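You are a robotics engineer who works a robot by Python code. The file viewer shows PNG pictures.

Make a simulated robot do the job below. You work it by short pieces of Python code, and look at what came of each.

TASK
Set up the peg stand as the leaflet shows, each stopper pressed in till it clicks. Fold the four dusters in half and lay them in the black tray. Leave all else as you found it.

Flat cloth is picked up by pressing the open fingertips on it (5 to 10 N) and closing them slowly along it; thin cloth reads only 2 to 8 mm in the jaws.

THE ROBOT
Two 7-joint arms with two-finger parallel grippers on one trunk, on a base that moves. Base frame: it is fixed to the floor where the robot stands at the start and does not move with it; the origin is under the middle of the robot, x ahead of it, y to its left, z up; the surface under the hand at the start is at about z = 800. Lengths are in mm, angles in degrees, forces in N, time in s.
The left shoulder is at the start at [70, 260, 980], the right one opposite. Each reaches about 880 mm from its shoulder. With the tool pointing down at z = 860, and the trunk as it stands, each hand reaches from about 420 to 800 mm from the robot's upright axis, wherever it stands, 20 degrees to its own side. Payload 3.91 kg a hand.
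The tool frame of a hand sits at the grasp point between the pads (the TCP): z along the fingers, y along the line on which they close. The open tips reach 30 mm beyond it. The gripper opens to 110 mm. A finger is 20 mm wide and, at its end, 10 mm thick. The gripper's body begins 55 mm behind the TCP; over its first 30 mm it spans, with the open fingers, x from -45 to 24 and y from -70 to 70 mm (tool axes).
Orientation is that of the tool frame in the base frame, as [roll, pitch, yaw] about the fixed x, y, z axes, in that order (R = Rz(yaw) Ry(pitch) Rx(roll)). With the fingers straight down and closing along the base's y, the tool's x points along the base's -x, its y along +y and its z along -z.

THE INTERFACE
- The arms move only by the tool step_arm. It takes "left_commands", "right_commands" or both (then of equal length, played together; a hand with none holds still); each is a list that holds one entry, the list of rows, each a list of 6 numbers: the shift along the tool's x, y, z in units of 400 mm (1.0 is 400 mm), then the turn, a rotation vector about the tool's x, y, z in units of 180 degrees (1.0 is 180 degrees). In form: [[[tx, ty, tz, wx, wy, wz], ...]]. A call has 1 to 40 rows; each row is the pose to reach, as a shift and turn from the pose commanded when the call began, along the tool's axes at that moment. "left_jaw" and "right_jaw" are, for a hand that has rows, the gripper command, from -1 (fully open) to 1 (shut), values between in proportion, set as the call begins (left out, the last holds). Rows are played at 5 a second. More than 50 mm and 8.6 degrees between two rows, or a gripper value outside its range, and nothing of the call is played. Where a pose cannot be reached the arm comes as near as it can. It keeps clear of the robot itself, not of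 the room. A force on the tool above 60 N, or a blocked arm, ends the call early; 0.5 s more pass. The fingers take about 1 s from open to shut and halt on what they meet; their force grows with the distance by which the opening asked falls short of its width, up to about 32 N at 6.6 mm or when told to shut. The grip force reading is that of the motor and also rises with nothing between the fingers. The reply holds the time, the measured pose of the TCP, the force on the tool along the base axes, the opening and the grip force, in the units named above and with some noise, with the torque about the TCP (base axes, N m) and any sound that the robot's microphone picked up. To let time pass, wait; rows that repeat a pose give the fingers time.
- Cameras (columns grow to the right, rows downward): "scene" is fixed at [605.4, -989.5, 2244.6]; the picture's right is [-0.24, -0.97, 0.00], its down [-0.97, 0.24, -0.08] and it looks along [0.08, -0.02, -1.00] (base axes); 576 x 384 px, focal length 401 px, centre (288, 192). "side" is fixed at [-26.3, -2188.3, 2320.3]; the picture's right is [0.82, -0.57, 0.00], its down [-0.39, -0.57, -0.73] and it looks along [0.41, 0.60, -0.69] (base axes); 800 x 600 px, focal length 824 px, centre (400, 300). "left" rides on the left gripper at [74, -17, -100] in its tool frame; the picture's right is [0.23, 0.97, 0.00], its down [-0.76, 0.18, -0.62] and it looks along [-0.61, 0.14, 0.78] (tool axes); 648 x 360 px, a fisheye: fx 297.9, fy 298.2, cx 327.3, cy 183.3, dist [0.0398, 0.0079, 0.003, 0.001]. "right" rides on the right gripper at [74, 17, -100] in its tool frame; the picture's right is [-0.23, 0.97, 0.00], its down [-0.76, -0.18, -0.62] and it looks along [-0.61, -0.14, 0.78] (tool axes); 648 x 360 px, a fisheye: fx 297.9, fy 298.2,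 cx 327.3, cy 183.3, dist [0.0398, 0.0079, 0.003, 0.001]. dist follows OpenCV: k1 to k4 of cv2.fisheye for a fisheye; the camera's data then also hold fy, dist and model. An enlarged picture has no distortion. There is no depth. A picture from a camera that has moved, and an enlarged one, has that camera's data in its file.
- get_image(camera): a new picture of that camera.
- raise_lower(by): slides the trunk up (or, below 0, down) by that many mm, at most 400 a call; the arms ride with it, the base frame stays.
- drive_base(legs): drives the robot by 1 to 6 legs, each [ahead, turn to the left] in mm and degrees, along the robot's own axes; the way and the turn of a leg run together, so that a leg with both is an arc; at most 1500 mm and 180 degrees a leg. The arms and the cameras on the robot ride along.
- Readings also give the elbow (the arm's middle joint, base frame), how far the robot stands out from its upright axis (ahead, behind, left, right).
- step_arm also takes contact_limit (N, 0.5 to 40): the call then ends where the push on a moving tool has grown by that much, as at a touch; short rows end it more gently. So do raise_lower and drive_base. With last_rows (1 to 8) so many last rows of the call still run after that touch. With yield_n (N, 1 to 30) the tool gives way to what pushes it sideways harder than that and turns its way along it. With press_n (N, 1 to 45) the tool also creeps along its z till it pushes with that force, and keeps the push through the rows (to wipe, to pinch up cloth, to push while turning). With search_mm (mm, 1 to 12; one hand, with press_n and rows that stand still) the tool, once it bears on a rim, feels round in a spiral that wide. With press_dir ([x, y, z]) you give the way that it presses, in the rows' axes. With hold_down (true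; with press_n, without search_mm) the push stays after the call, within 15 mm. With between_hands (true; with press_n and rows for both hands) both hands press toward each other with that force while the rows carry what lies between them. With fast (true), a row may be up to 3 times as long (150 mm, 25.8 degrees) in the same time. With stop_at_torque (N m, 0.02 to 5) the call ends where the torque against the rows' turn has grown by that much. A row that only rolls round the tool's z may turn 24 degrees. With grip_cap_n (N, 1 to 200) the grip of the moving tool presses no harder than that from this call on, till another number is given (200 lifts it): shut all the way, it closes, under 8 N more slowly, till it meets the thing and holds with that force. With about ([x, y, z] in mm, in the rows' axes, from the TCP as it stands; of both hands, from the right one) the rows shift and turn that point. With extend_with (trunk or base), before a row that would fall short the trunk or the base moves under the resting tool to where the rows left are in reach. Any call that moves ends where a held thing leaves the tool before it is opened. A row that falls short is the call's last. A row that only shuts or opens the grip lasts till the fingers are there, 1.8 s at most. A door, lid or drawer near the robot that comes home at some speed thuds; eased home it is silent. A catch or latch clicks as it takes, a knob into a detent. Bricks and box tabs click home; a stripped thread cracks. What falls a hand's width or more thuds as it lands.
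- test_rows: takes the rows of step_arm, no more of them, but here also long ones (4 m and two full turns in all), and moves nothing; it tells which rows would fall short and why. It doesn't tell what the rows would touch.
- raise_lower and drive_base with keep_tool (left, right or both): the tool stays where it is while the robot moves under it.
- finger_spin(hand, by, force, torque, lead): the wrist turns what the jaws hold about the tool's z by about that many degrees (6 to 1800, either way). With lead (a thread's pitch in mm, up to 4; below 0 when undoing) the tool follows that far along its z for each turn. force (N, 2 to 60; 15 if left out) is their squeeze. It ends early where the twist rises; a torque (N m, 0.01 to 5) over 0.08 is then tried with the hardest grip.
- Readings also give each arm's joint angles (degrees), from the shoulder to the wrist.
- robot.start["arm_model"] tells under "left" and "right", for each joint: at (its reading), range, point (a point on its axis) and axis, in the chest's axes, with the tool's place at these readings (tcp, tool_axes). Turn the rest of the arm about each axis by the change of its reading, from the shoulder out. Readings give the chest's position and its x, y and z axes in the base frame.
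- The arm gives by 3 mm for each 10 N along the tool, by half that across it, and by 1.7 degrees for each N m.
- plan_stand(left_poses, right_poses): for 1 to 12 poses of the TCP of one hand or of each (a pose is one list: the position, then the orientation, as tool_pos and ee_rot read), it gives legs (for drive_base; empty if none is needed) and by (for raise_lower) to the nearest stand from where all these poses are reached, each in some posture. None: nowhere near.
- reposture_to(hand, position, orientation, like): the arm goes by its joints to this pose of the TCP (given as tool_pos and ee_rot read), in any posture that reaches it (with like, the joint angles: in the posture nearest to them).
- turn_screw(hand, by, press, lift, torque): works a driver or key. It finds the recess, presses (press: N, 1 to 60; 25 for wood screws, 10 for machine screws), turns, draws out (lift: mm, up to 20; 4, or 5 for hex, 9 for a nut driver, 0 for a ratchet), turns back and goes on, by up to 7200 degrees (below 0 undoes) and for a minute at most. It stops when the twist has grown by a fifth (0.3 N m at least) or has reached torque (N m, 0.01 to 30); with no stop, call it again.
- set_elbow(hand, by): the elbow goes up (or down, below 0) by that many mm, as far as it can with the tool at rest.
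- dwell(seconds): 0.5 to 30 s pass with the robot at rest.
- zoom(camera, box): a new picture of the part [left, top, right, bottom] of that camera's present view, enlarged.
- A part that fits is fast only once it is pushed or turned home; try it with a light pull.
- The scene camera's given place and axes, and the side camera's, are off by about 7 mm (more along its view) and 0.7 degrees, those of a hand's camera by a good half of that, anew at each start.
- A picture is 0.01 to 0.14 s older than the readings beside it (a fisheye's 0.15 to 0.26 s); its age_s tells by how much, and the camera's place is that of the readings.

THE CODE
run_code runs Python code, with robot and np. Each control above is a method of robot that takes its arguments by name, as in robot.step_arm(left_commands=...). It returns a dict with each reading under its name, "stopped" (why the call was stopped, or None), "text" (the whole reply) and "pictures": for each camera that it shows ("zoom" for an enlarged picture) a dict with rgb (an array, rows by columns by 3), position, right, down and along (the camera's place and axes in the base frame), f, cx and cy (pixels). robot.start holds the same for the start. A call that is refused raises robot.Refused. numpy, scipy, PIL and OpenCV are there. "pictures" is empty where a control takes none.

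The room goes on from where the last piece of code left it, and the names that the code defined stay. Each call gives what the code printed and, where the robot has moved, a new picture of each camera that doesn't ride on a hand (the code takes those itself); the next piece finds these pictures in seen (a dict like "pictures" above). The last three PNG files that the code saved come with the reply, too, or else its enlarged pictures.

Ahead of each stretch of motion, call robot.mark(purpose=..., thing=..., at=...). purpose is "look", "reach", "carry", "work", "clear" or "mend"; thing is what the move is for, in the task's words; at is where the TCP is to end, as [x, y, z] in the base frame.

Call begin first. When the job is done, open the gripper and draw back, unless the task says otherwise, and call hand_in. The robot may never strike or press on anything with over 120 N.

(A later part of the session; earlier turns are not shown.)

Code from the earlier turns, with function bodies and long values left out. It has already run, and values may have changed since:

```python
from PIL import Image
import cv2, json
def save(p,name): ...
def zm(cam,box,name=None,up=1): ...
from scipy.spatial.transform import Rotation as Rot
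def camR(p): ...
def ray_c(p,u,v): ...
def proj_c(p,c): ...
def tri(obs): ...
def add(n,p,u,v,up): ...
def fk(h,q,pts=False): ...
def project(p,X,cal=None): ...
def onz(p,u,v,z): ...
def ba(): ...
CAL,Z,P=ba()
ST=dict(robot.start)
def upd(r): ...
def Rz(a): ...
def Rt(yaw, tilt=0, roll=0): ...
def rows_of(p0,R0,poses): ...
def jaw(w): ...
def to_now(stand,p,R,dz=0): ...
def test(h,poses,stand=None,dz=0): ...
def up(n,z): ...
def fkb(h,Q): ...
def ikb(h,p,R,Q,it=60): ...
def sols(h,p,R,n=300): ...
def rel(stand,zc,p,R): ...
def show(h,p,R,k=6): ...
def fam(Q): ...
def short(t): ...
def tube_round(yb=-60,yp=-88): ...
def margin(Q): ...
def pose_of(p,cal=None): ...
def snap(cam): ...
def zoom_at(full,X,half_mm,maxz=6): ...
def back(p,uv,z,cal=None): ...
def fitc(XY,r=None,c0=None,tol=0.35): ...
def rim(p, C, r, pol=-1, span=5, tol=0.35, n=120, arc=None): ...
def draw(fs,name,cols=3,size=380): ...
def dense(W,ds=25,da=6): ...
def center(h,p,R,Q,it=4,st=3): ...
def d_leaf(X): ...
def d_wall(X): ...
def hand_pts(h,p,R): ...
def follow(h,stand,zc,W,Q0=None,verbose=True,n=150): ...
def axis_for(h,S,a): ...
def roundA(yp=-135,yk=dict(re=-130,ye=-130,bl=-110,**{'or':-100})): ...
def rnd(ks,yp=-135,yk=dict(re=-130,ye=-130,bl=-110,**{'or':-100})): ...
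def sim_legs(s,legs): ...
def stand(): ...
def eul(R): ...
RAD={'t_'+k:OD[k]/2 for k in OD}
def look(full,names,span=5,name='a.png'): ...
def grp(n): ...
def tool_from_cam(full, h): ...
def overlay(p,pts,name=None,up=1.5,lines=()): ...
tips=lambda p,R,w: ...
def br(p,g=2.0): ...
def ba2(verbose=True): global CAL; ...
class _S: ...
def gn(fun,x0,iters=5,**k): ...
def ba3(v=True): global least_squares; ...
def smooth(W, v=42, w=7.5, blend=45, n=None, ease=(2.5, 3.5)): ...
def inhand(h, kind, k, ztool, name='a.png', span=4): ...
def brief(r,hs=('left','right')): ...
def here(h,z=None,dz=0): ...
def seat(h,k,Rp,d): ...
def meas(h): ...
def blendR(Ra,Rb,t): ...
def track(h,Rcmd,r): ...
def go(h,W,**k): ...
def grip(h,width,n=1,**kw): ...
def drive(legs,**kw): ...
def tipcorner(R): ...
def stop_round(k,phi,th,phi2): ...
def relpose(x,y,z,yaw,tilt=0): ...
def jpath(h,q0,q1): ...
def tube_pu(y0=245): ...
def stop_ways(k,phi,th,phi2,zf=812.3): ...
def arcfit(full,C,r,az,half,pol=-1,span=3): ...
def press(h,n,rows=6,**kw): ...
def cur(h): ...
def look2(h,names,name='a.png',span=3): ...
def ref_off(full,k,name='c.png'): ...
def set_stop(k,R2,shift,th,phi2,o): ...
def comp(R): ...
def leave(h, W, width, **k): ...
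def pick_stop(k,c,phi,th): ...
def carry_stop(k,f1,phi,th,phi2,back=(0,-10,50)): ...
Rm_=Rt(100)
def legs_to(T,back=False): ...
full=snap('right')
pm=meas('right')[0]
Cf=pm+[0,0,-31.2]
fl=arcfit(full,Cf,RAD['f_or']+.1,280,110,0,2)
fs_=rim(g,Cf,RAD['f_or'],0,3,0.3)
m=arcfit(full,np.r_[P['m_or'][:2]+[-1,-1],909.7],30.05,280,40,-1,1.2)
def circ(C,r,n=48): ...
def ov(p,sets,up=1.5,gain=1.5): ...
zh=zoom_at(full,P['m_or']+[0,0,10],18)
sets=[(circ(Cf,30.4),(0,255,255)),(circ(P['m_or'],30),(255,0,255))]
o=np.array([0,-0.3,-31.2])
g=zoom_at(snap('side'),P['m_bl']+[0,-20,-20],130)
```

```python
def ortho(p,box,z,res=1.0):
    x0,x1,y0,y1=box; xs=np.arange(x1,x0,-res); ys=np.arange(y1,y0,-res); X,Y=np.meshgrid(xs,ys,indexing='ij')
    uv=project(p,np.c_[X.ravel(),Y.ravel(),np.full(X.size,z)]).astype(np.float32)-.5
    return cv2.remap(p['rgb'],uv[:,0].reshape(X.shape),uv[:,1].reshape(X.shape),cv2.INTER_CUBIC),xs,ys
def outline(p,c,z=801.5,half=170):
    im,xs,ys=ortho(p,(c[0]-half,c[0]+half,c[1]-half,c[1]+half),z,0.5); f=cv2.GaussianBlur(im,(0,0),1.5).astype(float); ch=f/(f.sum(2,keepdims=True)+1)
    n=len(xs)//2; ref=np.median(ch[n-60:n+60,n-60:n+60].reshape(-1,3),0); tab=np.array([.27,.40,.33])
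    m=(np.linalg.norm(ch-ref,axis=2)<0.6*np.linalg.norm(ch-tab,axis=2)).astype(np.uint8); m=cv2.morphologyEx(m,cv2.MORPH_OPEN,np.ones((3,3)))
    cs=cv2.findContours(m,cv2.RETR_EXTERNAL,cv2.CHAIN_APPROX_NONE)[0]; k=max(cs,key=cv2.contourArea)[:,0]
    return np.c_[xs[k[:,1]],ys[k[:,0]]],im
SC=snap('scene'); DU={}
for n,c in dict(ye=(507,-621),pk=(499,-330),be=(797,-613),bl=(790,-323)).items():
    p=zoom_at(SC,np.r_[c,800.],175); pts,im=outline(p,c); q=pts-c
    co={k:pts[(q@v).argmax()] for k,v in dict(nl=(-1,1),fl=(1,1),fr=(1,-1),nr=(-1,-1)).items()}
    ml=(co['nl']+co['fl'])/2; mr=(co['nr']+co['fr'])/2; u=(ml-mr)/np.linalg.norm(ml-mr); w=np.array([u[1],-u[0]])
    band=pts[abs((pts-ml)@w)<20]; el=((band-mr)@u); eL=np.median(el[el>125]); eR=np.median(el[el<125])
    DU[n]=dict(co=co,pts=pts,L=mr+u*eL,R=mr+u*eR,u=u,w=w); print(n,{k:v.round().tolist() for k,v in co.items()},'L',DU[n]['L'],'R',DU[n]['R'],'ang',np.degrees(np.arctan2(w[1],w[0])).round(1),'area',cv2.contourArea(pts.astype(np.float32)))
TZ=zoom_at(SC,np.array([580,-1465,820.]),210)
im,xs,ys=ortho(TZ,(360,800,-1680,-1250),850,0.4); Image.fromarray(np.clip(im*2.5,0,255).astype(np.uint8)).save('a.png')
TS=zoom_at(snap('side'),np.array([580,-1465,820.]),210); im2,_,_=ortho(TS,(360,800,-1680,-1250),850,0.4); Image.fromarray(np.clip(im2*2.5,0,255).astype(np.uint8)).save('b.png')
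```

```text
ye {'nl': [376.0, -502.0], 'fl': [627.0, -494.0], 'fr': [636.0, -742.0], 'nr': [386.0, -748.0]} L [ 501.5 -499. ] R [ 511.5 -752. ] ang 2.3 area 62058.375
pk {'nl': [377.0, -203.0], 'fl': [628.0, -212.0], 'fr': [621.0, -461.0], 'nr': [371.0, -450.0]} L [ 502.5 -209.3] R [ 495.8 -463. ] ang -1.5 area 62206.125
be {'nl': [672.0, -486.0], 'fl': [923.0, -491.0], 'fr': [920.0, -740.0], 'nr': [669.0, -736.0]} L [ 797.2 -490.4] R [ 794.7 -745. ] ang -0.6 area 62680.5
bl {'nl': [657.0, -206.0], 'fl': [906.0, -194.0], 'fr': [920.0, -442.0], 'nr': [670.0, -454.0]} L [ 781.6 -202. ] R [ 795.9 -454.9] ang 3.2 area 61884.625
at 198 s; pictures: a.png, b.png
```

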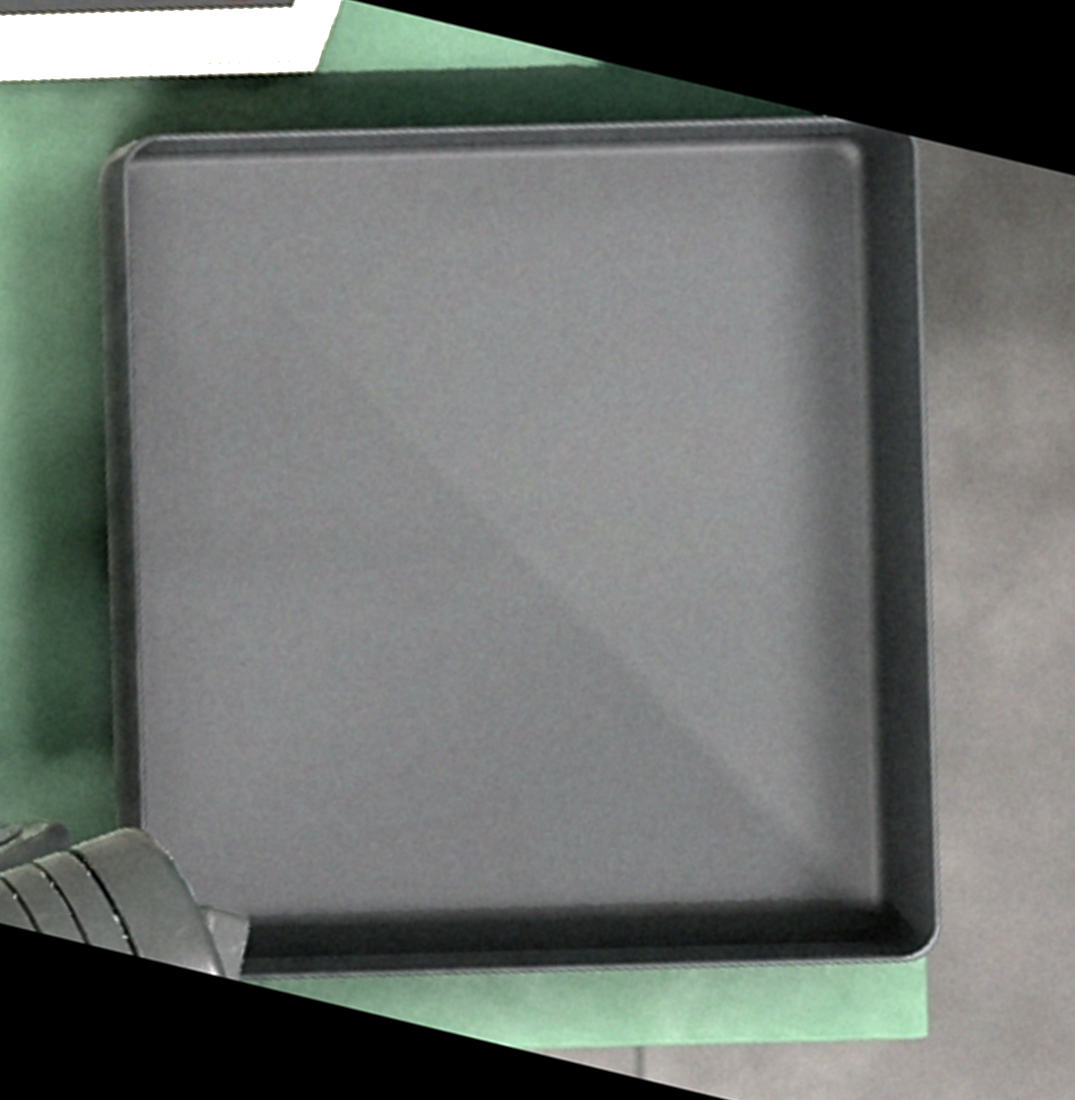

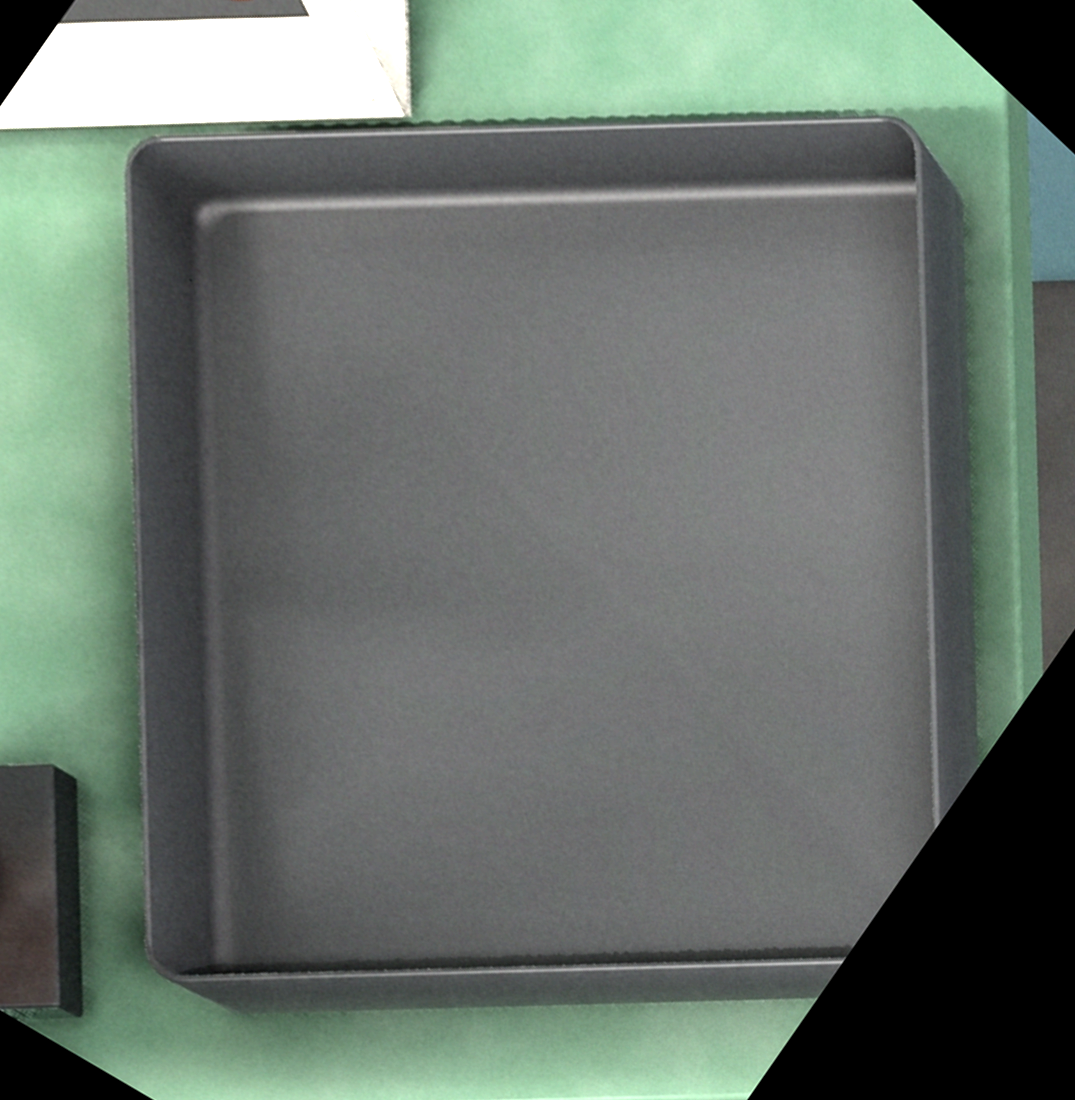

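```python
def go2(WL,WR,width=None,v=42,w=7.5,blend=45,ease=(2.5,4),lead=0,hold=0,pre=None,quiet=False,model=True,**kw):
    Ws=dict(left=WL,right=WR); st={h:cur(h) for h in Ws}; b={h:(meas(h)[0],st[h][1]) if pre else st[h] for h in Ws}
    n=max(len(smooth([b[h]]+list(Ws[h]),v,w,blend,None,ease)) for h in Ws); ps={}
    for h in Ws:
        q=smooth([b[h]]+list(Ws[h]),v,w,blend,n,ease); p0,R0=st[h]
        ps[h]=([((p0+b[h][0])/2,R0),b[h]] if pre else [])+[b[h]]*lead+q+[q[-1]]*hold
    return run2(ps,width,quiet,model,**kw)
def run2(ps,width=None,quiet=False,model=True,**kw):
    assert len(ps['left'])==len(ps['right'])<=40,len(ps['left'])
    a={h+'_commands':[rows_of(*cur(h),ps[h])] for h in ps}
    t=robot.test_rows(**a)['text']
    if not t.startswith('every row'): raise RuntimeError(t)
    if width is not None: a['left_jaw']=a['right_jaw']=jaw(width)
    r=upd(robot.step_arm(**a,**kw))
    for h in ps: track(h,ps[h][-1][1],r)
    if not quiet: brief(r); print(' err',[meas(h)[0]-ps[h][-1][0] for h in ps],'rows',len(ps['left']))
    return r
def pinch_poses(n,z,inset=22):
    d=DU[n]; a=np.degrees(np.arctan2(d['w'][1],d['w'][0]))
    return (np.r_[d['L']-inset*d['u'],z],Rt(a-90)),(np.r_[d['R']+inset*d['u'],z],Rt(a+90))
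s,zc=stand()
l,r_=pinch_poses('ye',836); print(l[0],r_[0])
upz=lambda pr,z:(np.r_[pr[0][:2],z],pr[1])
WL=[((505,-470,940),l[1]),upz(l,900),upz(l,845)]; WR=[(meas('right')[0]+[0,0,60],cur('right')[1]),((505,-830,1000),Rt(94)),upz(r_,930),upz(r_,845)]
follow('left',s,zc,[cur('left')]+WL+[upz(l,828),upz(l,1100)],Q0=ST['left_joint angles']); follow('right',s,zc,[meas('right')]+WR+[upz(r_,828),upz(r_,1100)],Q0=ST['right_joint angles'])
robot.mark(purpose='reach',thing='yellow duster',at=upz(r_,831)[0].round().tolist())
go2(WL,WR,width=46,pre=True,blend=35,ease=(3,5))
def views(C,half=190,hands=True):
    g=zoom_at(snap('side'),np.array(C,float),half); Image.fromarray(br(g,1.4)).resize((1200,900),Image.LANCZOS).save('a.png')
    if hands: Image.fromarray(np.vstack([br(snap('left'),1.3),br(snap('right'),1.3)])).resize((1080,1200),Image.LANCZOS).save('b.png')
    return g
g=views([507,-621,850])
```

```text
[ 502.4 -521.   836. ] [ 510.7 -730.   836. ]
(82.0, -620.1, np.float64(0.6933144254332311)) 1311.0 margin 11 at [ 508. -215. 1049.] q [ 113.   58. -123.  120.  -73.    4.   59.] fails 0 leaf/wall [457. 453.] q0 [ 113.   58. -123.  120.  -73.    4.   59.]
(82.0, -620.1, np.float64(0.6933144254332311)) 1311.0 margin 7 at [  455. -1198.  1003.] q [ 114.   83. -126.  104.  -77.   -0.   11.] fails 0 leaf/wall [296. 466.] q0 [  94.   81. -118.  101.  -67.   -4.    9.]
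t 203.8 stopped no
 left pos [504.2, -524.3, 846.0] rot [-179.8, 0.2, 92.1] F [0.0, 0.0, -0.3] T [-0.01, 0.01, 0.0] w 45.6 g 0.1 q [  79.   10. -118.  100.  -62.  -16.   90.]
 right pos [511.1, -731.3, 845.9] rot [-179.9, -0.1, -87.7] F [-0.3, 0.1, 0.2] T [-0.02, -0.03, -0.01] w 46.6 g 0.1 q [  79.   13. -118.  101.  -62.  -16.   85.] 
 err [array([ 1.8, -3.3,  1. ]), array([ 0.4, -1.3,  0.9])] rows 21
at 204 s; pictures: scene, side, a.png, b.png
```

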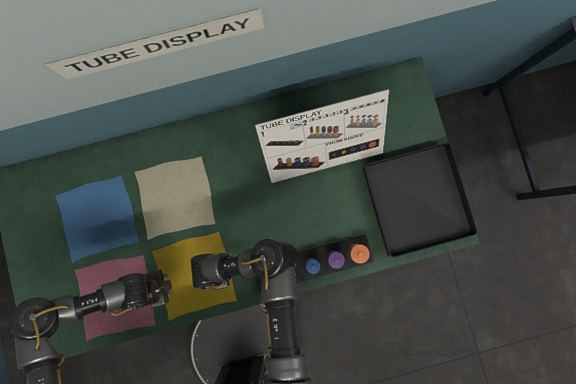

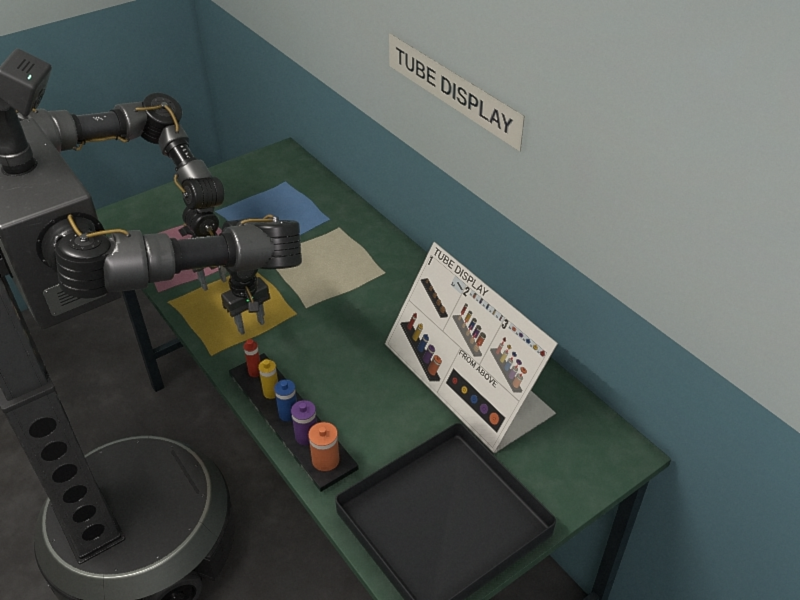

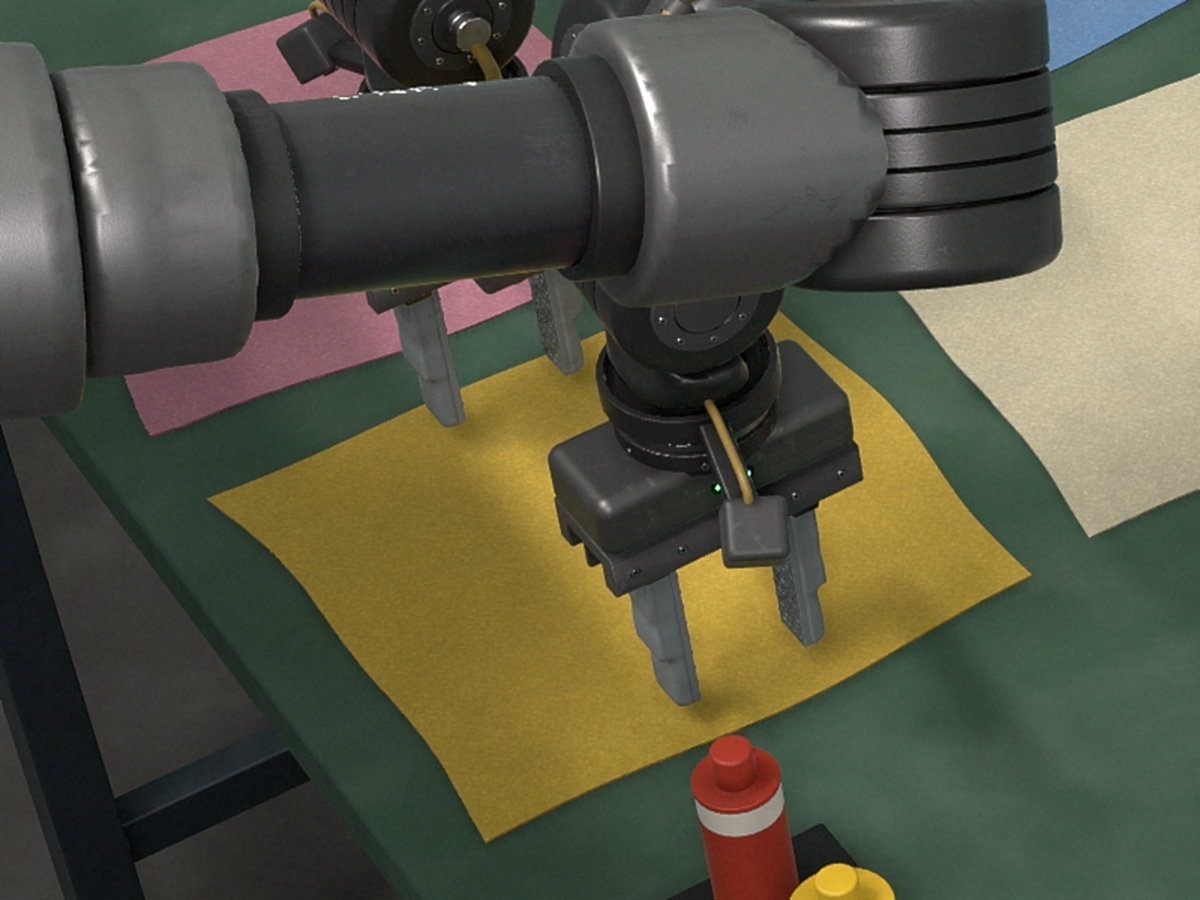

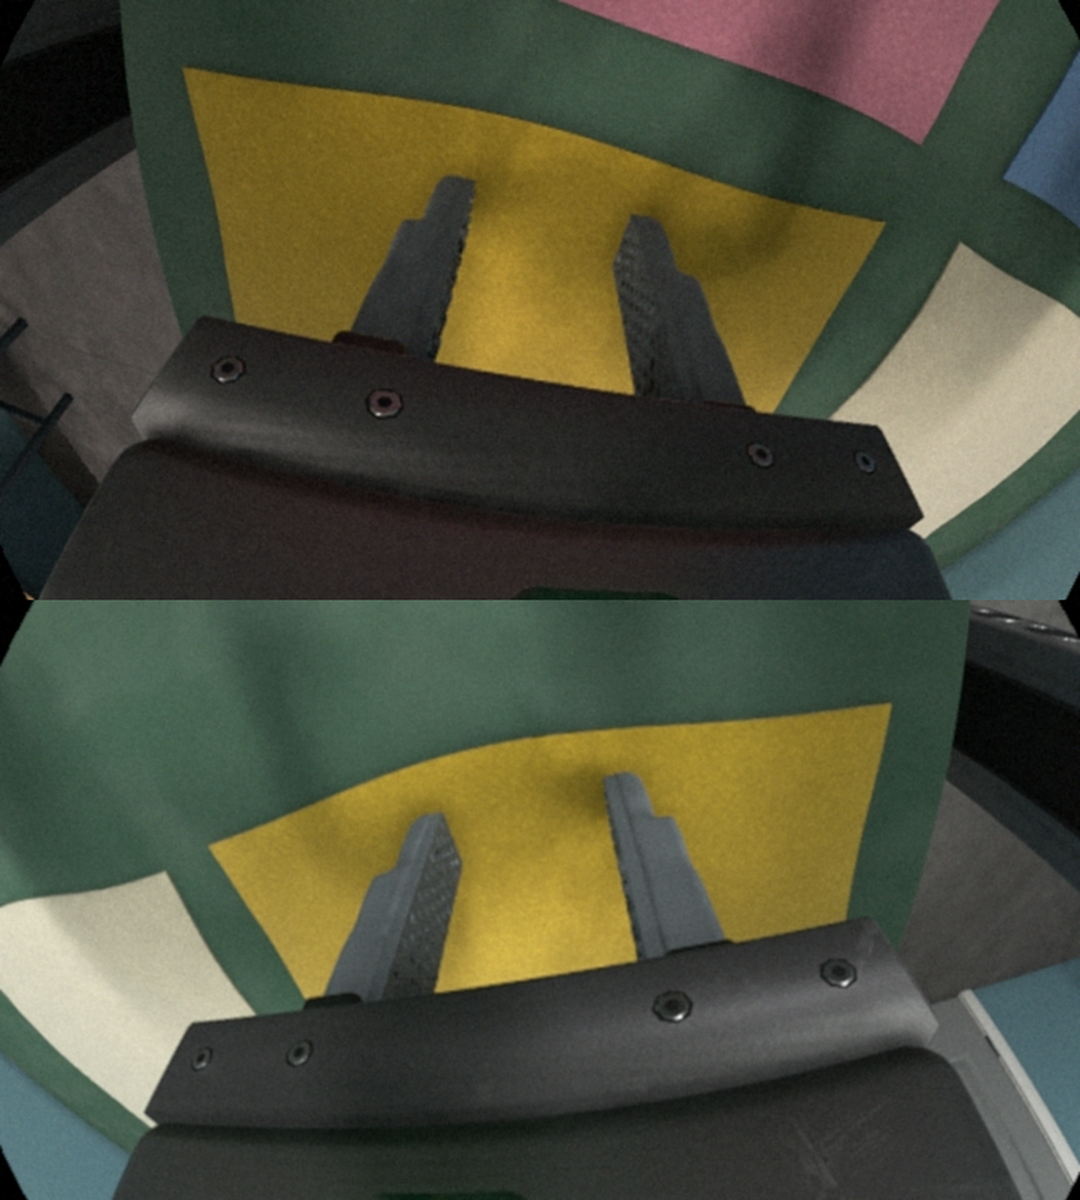

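```python
def still2(n): return {h+'_commands':[[[0]*6]*n] for h in('left','right')}
l,r_=pinch_poses('ye',832); l=(l[0]+[1,0,0],l[1]); r_=(r_[0]+[1,0,0],r_[1])
go2([l],[r_],n=None,v=6,ease=(1,2),hold=2,press_n=7) if False else None
r=go2([l],[r_],v=6,ease=(1,2),hold=2,press_n=7)
robot.mark(purpose='work',thing='yellow duster',at=r_[0].round().tolist())
r=upd(robot.step_arm(**still2(8),left_jaw=1,right_jaw=1,press_n=7,grip_cap_n=30)); brief(r)
g=views([507,-621,850])
```

```text
t 205.0 stopped no
 left pos [503.7, -522.0, 831.6] rot [-180.0, -0.3, 92.3] F [1.6, -1.7, 9.1] T [0.05, 0.03, -0.1] w 45.2 g 0.1 q [  77.   10. -119.   98.  -61.  -17.   89.]
 right pos [511.7, -730.7, 831.4] rot [-179.9, -0.2, -87.7] F [2.3, -0.9, 10.0] T [-0.08, 0.0, 0.0] w 46.2 g 0.0 q [  77.   12. -118.   98.  -61.  -17.   83.] {'left_mean force': [1.92, -0.74, 13.74], 'right_mean force': [2.92, -1.3, 14.5]}
 err [array([ 0.3, -1. , -0.4]), array([ 0. , -0.7, -0.6])] rows 5
t 211.7 stopped no
 left pos [502.7, -521.3, 831.6] rot [179.8, -0.3, 92.3] F [1.1, 0.2, 6.5] T [0.09, 0.05, 0.0] w 2.4 g 19.5 q [  77.   10. -118.   98.  -61.  -17.   89.]
 right pos [509.9, -729.9, 831.4] rot [-180.0, 0.0, -87.5] F [-2.1, -0.5, 9.5] T [-0.08, 0.01, -0.02] w 2.7 g 10.7 q [  77.   13. -118.   99.  -61.  -17.   83.] {'left_mean force': [0.89, 0.47, 7.14], 'right_mean force': [-1.62, -0.13, 6.87]}
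at 212 s; pictures: scene, side, a.png, b.png
```

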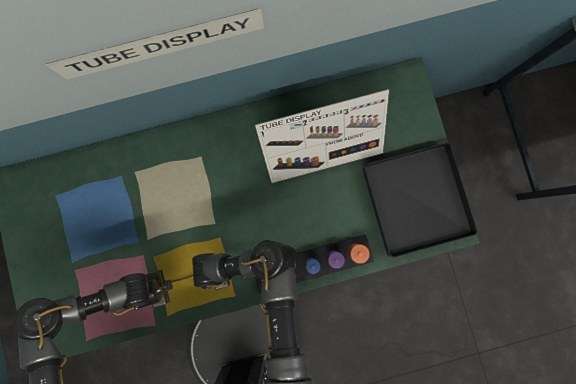

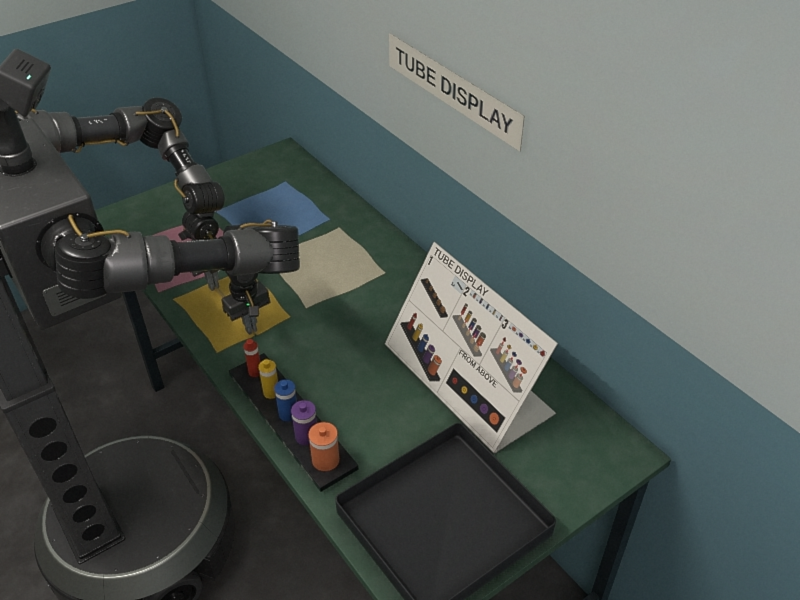

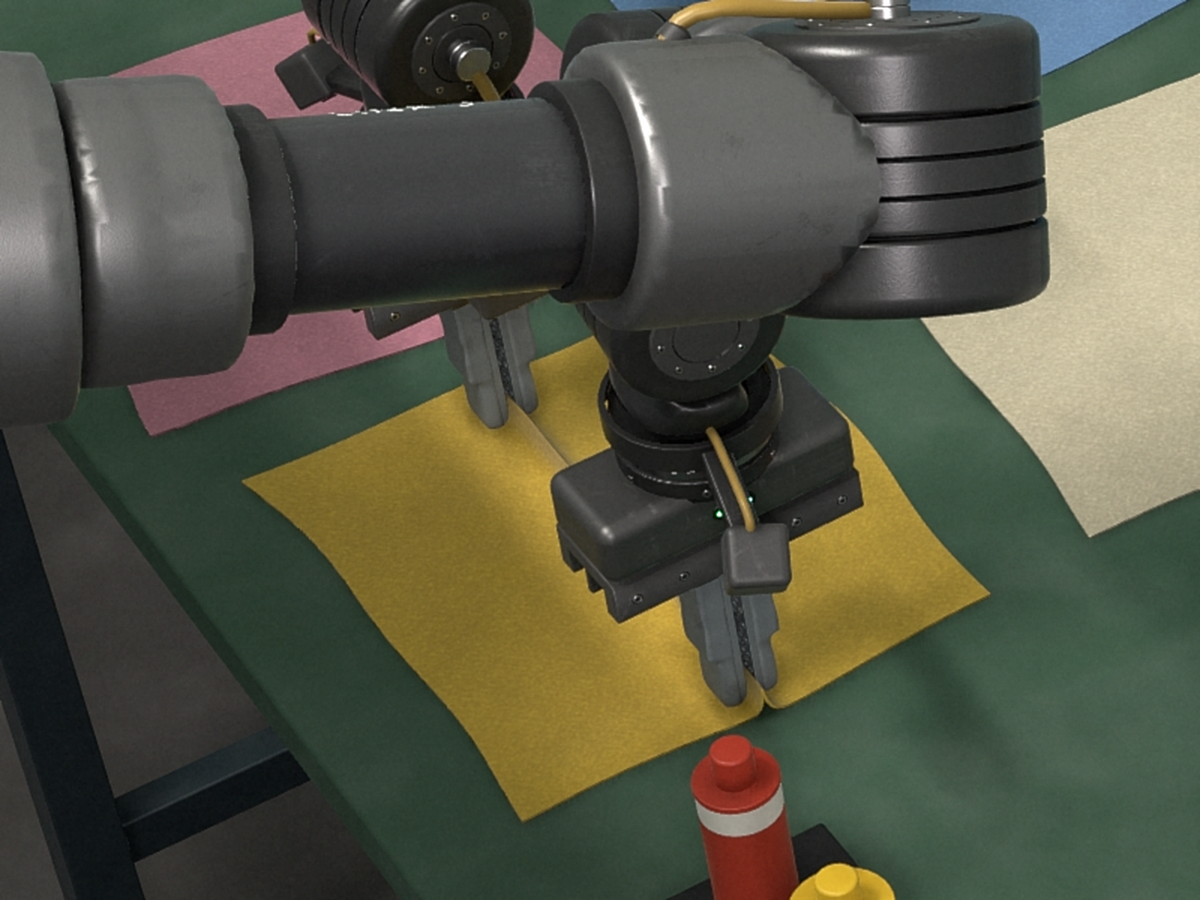

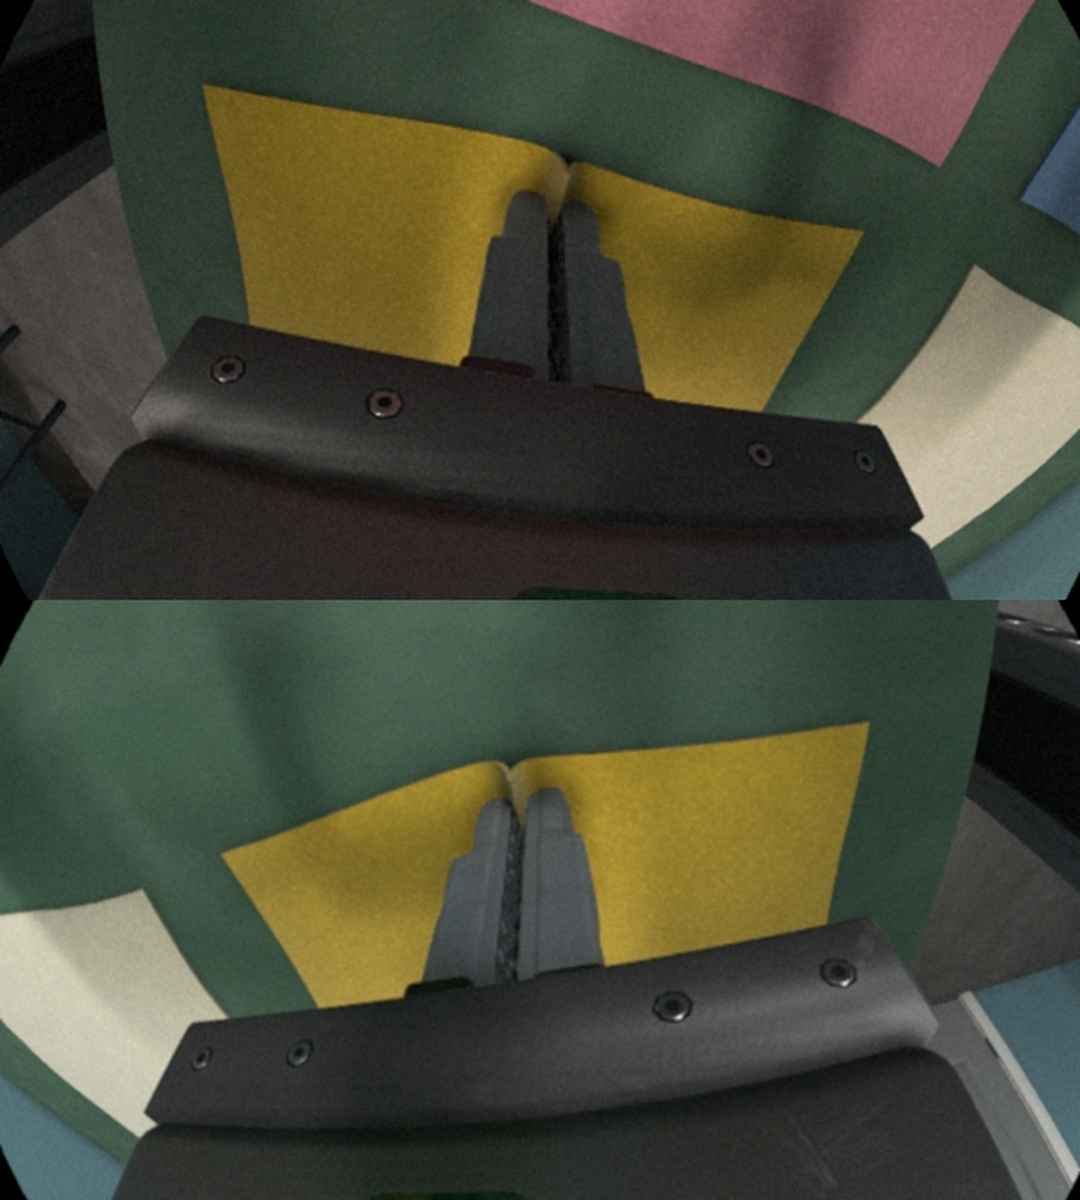

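```python
pl,pr_=meas('left')[0],meas('right')[0]; Rl,Rr_=l[1],r_[1]
robot.mark(purpose='work',thing='yellow duster',at=[510,-730,1100])
r=go2([(np.r_[pl[:2],1100],Rl)],[(np.r_[pr_[:2],1100],Rr_)],v=26,ease=(4,4))
g=views([507,-621,1000],170)
```

```text
t 215.1 stopped no
 left pos [503.0, -521.5, 1100.1] rot [179.9, -0.2, 92.3] F [0.0, -0.5, -0.4] T [-0.01, 0.02, 0.0] w 2.4 g 18.8 q [ 112.   14. -108.  122.  -68.   12.  109.]
 right pos [511.0, -730.2, 1101.1] rot [-180.0, 0.1, -87.6] F [-0.2, 0.2, 0.1] T [0.04, -0.02, -0.02] w 2.7 g 11.3 q [ 112.   16. -108.  122.  -69.   12.  103.] 
 err [array([ 0.3, -0.2,  0.1]), array([ 1.1, -0.3,  1.1])] rows 14
at 216 s; pictures: scene, side, a.png, b.png
```

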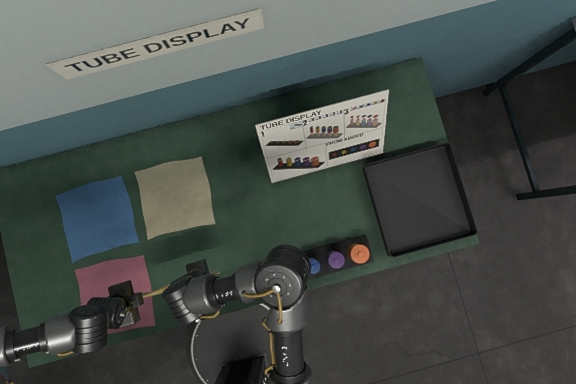

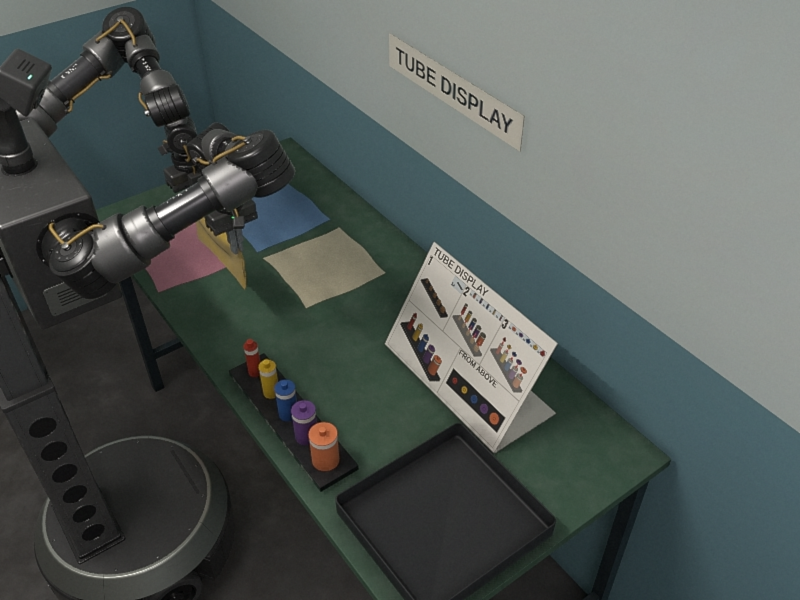

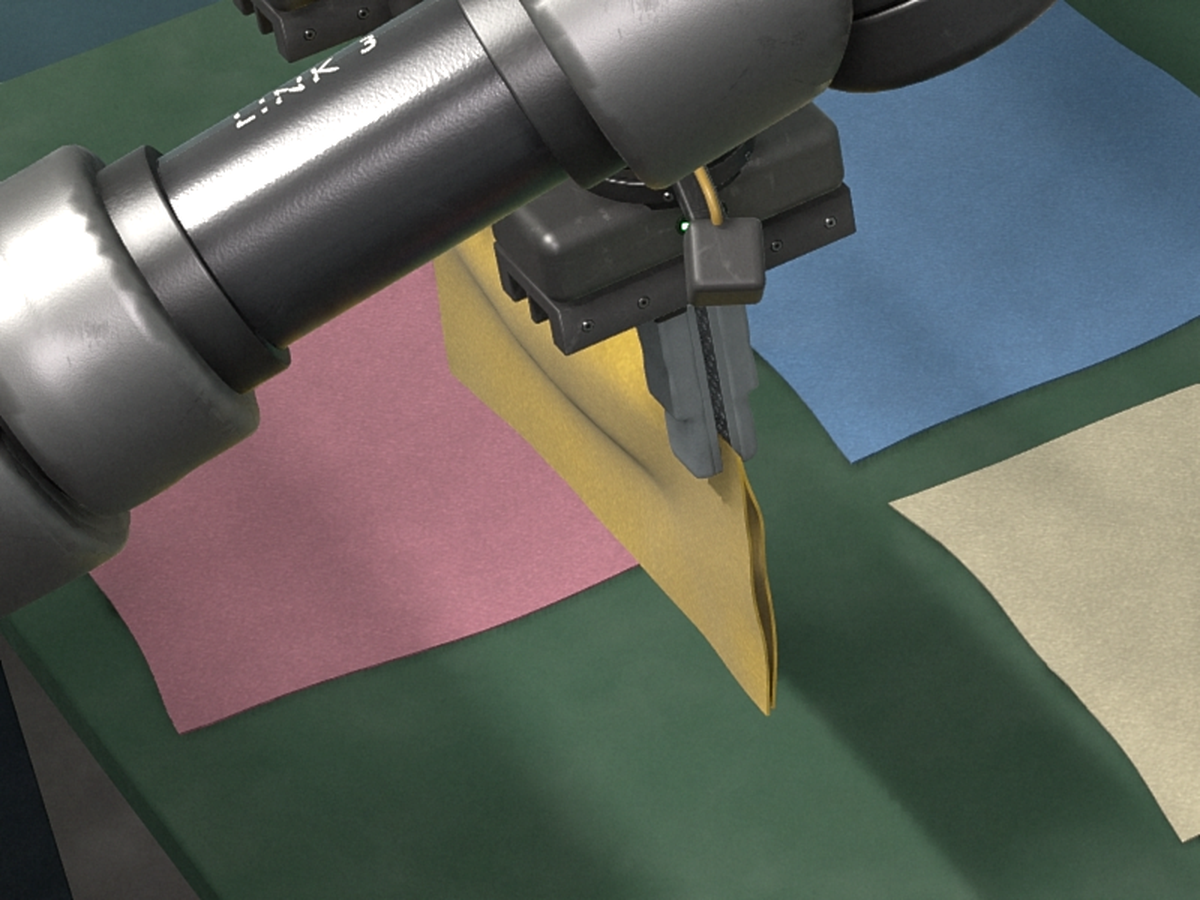

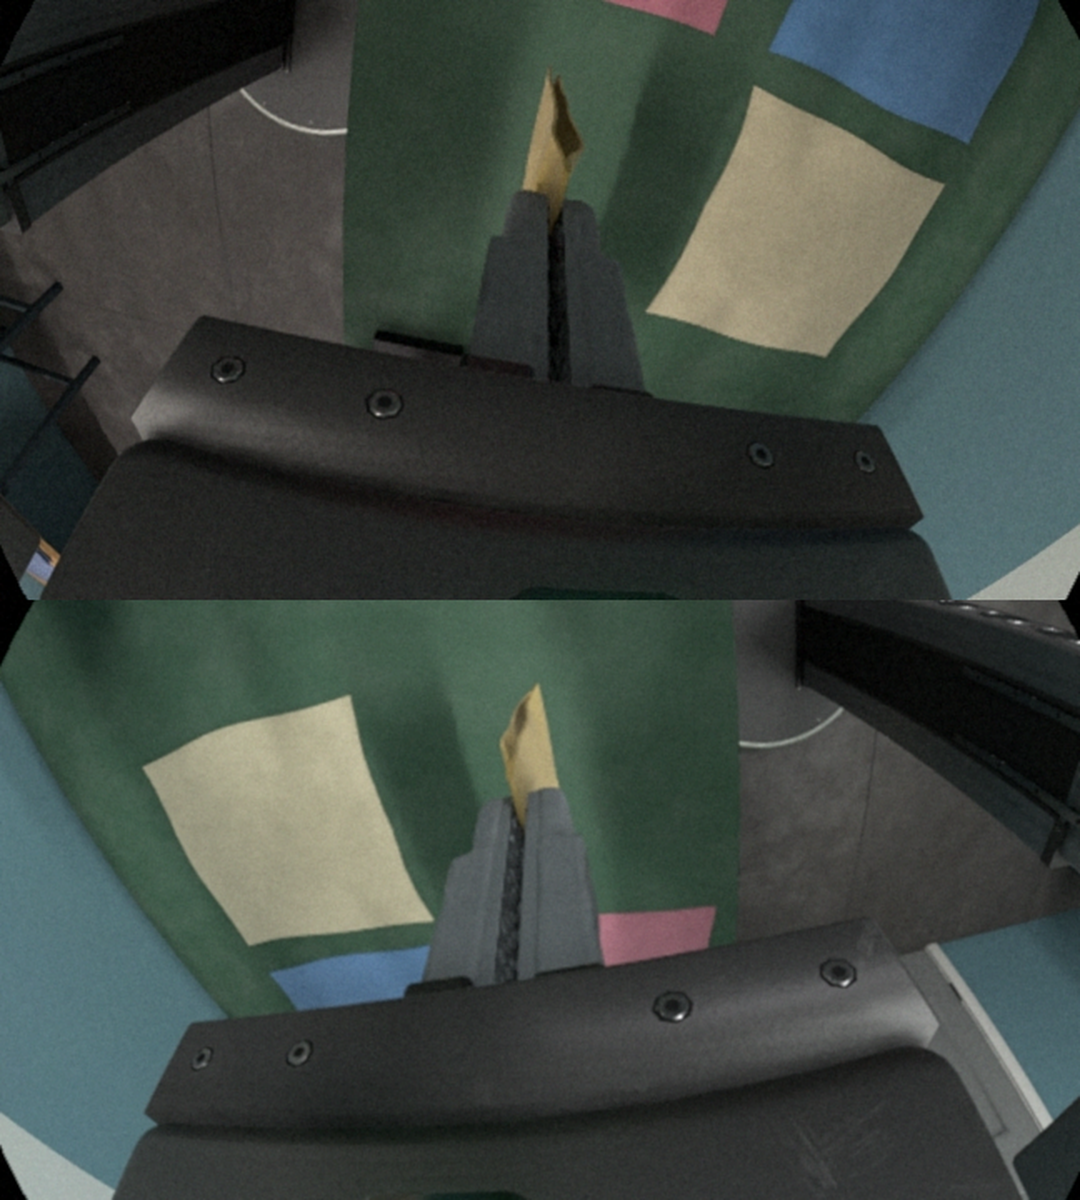

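```python
o_,Rg=pose_of(g); dd=Rg@ray_c(g,768/1.5,714/1.5); print('corner if x=512',o_+dd*(512-o_[0])/dd[0],'if y=-748',o_+dd*(-748-o_[1])/dd[1])
TC=np.array([581,-1462.5]); TA=1.5
T=(70,-1462.5-511*np.tan(np.radians(TA)),TA)
robot.mark(purpose='carry',thing='yellow duster',at=[615,-1566,838])
lg=legs_to(T); print(lg); drive(lg)
g=views([560,-1462,950],230,hands=False)
```

```text
corner if x=512 [ 512.  -731.8  948.7] if y=-748 [ 506.1 -748.   964. ]
[[0, np.float64(-91.7)], [853, 0], [0, np.float64(92.5)]]
t 228.9 stopped no
 left pos [512.1, -1364.0, 1100.5] rot [179.9, -0.2, 97.5] F [0.3, -0.6, -0.3] T [-0.01, 0.03, -0.02] w 2.4 g 19.0 q [ 112.   14. -108.  122.  -68.   12.  109.]
 right pos [538.0, -1571.5, 1100.9] rot [180.0, 0.2, -82.7] F [-0.2, 0.2, 0.3] T [0.04, -0.01, -0.02] w 2.7 g 10.7 q [ 112.   16. -108.  122.  -69.   12.  103.] 
 base [104.2, -1501.9, 5.5] [103.8, -1501.1, 1310.5]
at 229 s; pictures: scene, side, a.png
```

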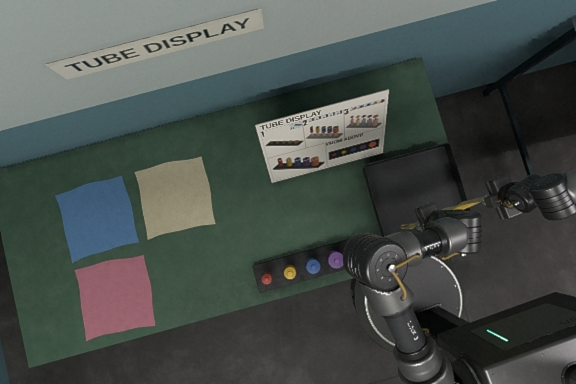

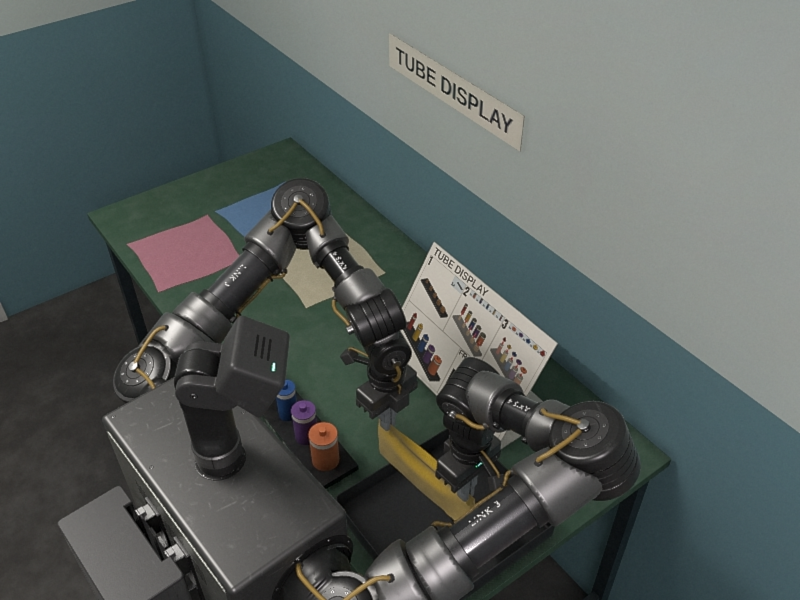

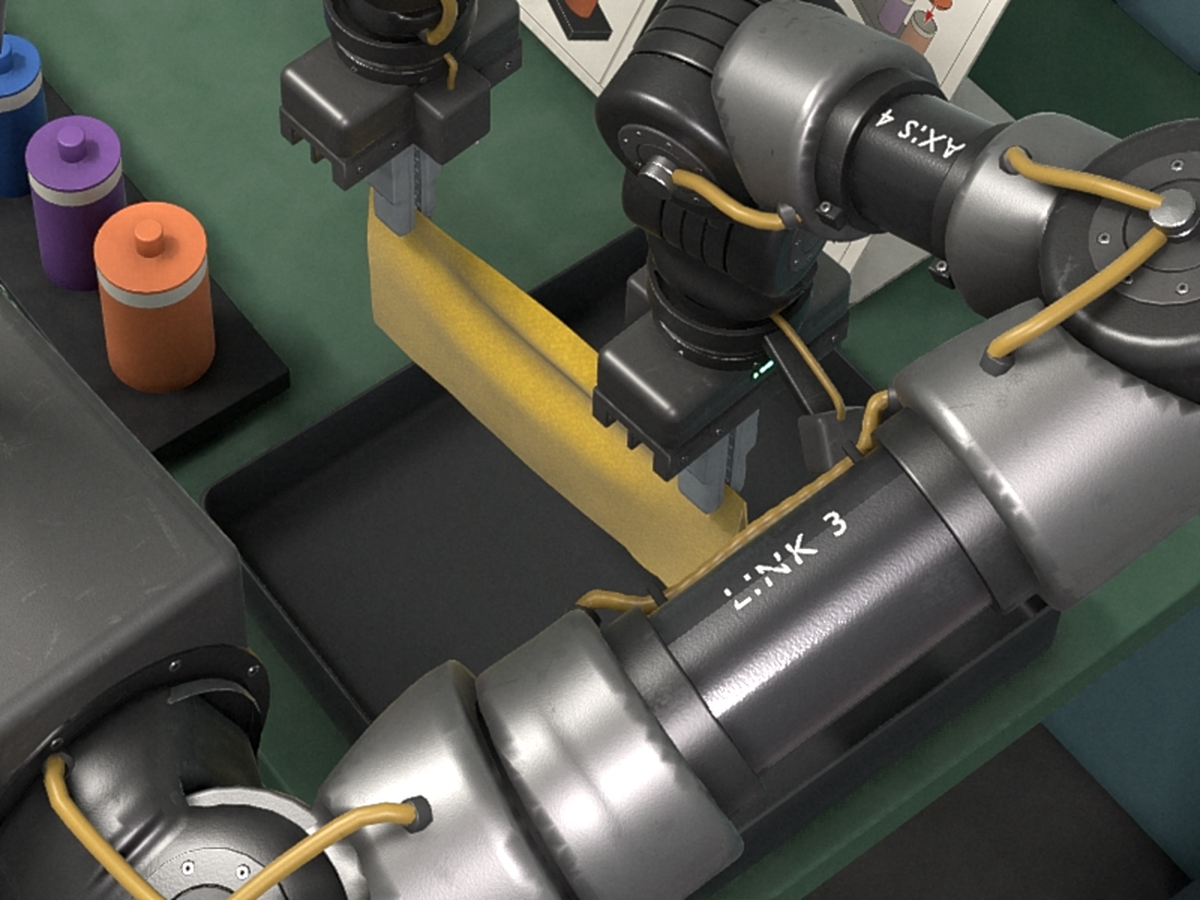

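```python
def tp(xt,h,half=104.6,tilt=0,yt=0):
    M=Rz(TA); out=[]
    for sgn,yw in((1,-90),(-1,90)):
        R=M@Rot.from_euler('y',-tilt,degrees=True).as_matrix()@Rt(yw)
        tip=np.r_[TC,803]+M@np.array([xt,yt+sgn*half,h]); out.append((tip-R@[0,0,30],R))
    return out
def split(L): return [a for a,b in L],[b for a,b in L]
print('spacing',np.linalg.norm(meas('left')[0]-meas('right')[0]))
s,zc=stand()
full_path=[tp(140,200),tp(146,122),tp(118,88),tp(62,35),tp(30,5)]
for h,W in zip(('left','right'),split(full_path)): follow(h,s,zc,[cur(h)]+W,Q0=ST[h+'_joint angles']); print(short(test(h,W)))
go2(*split([tp(142,205),tp(146,122)]),v=28,blend=50,ease=(4,5))
g=views([680,-1462,880],200)
```

```text
spacing 209.1105449277965
(103.8, -1501.1, np.float64(5.537842566962439)) 1310.5 margin 20 at [  512. -1364.  1100.] q [ 115.   13. -112.  122.  -64.   13.  109.] fails 0 leaf/wall [ 87. 296.] q0 [ 115.   13. -112.  122.  -64.   13.  109.]
every row is in reach
(103.8, -1501.1, np.float64(5.537842566962439)) 1310.5 margin 19 at [  538. -1572.  1101.] q [ 115.   16. -112.  122.  -65.   12.  103.] fails 0 leaf/wall [153. 297.] q0 [ 115.   16. -112.  122.  -65.   12.  103.]
every row is in reach
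t 232.6 stopped no
 left pos [724.3, -1353.2, 954.4] rot [179.7, 0.0, 91.6] F [0.2, -0.7, -0.2] T [-0.02, 0.02, -0.01] w 2.4 g 19.7 q [  93.   -2. -127.   55.  -59.   22.   59.]
 right pos [729.5, -1562.6, 955.0] rot [180.0, -0.1, -88.2] F [-0.4, 0.7, 0.3] T [0.0, -0.03, 0.0] w 2.7 g 10.8 q [  94.    4. -123.   64.  -61.   17.   67.] 
 err [array([ 0.1,  0.9, -0.6]), array([-0.2,  0.6,  0. ])] rows 15
at 233 s; pictures: scene, side, a.png, b.png
```

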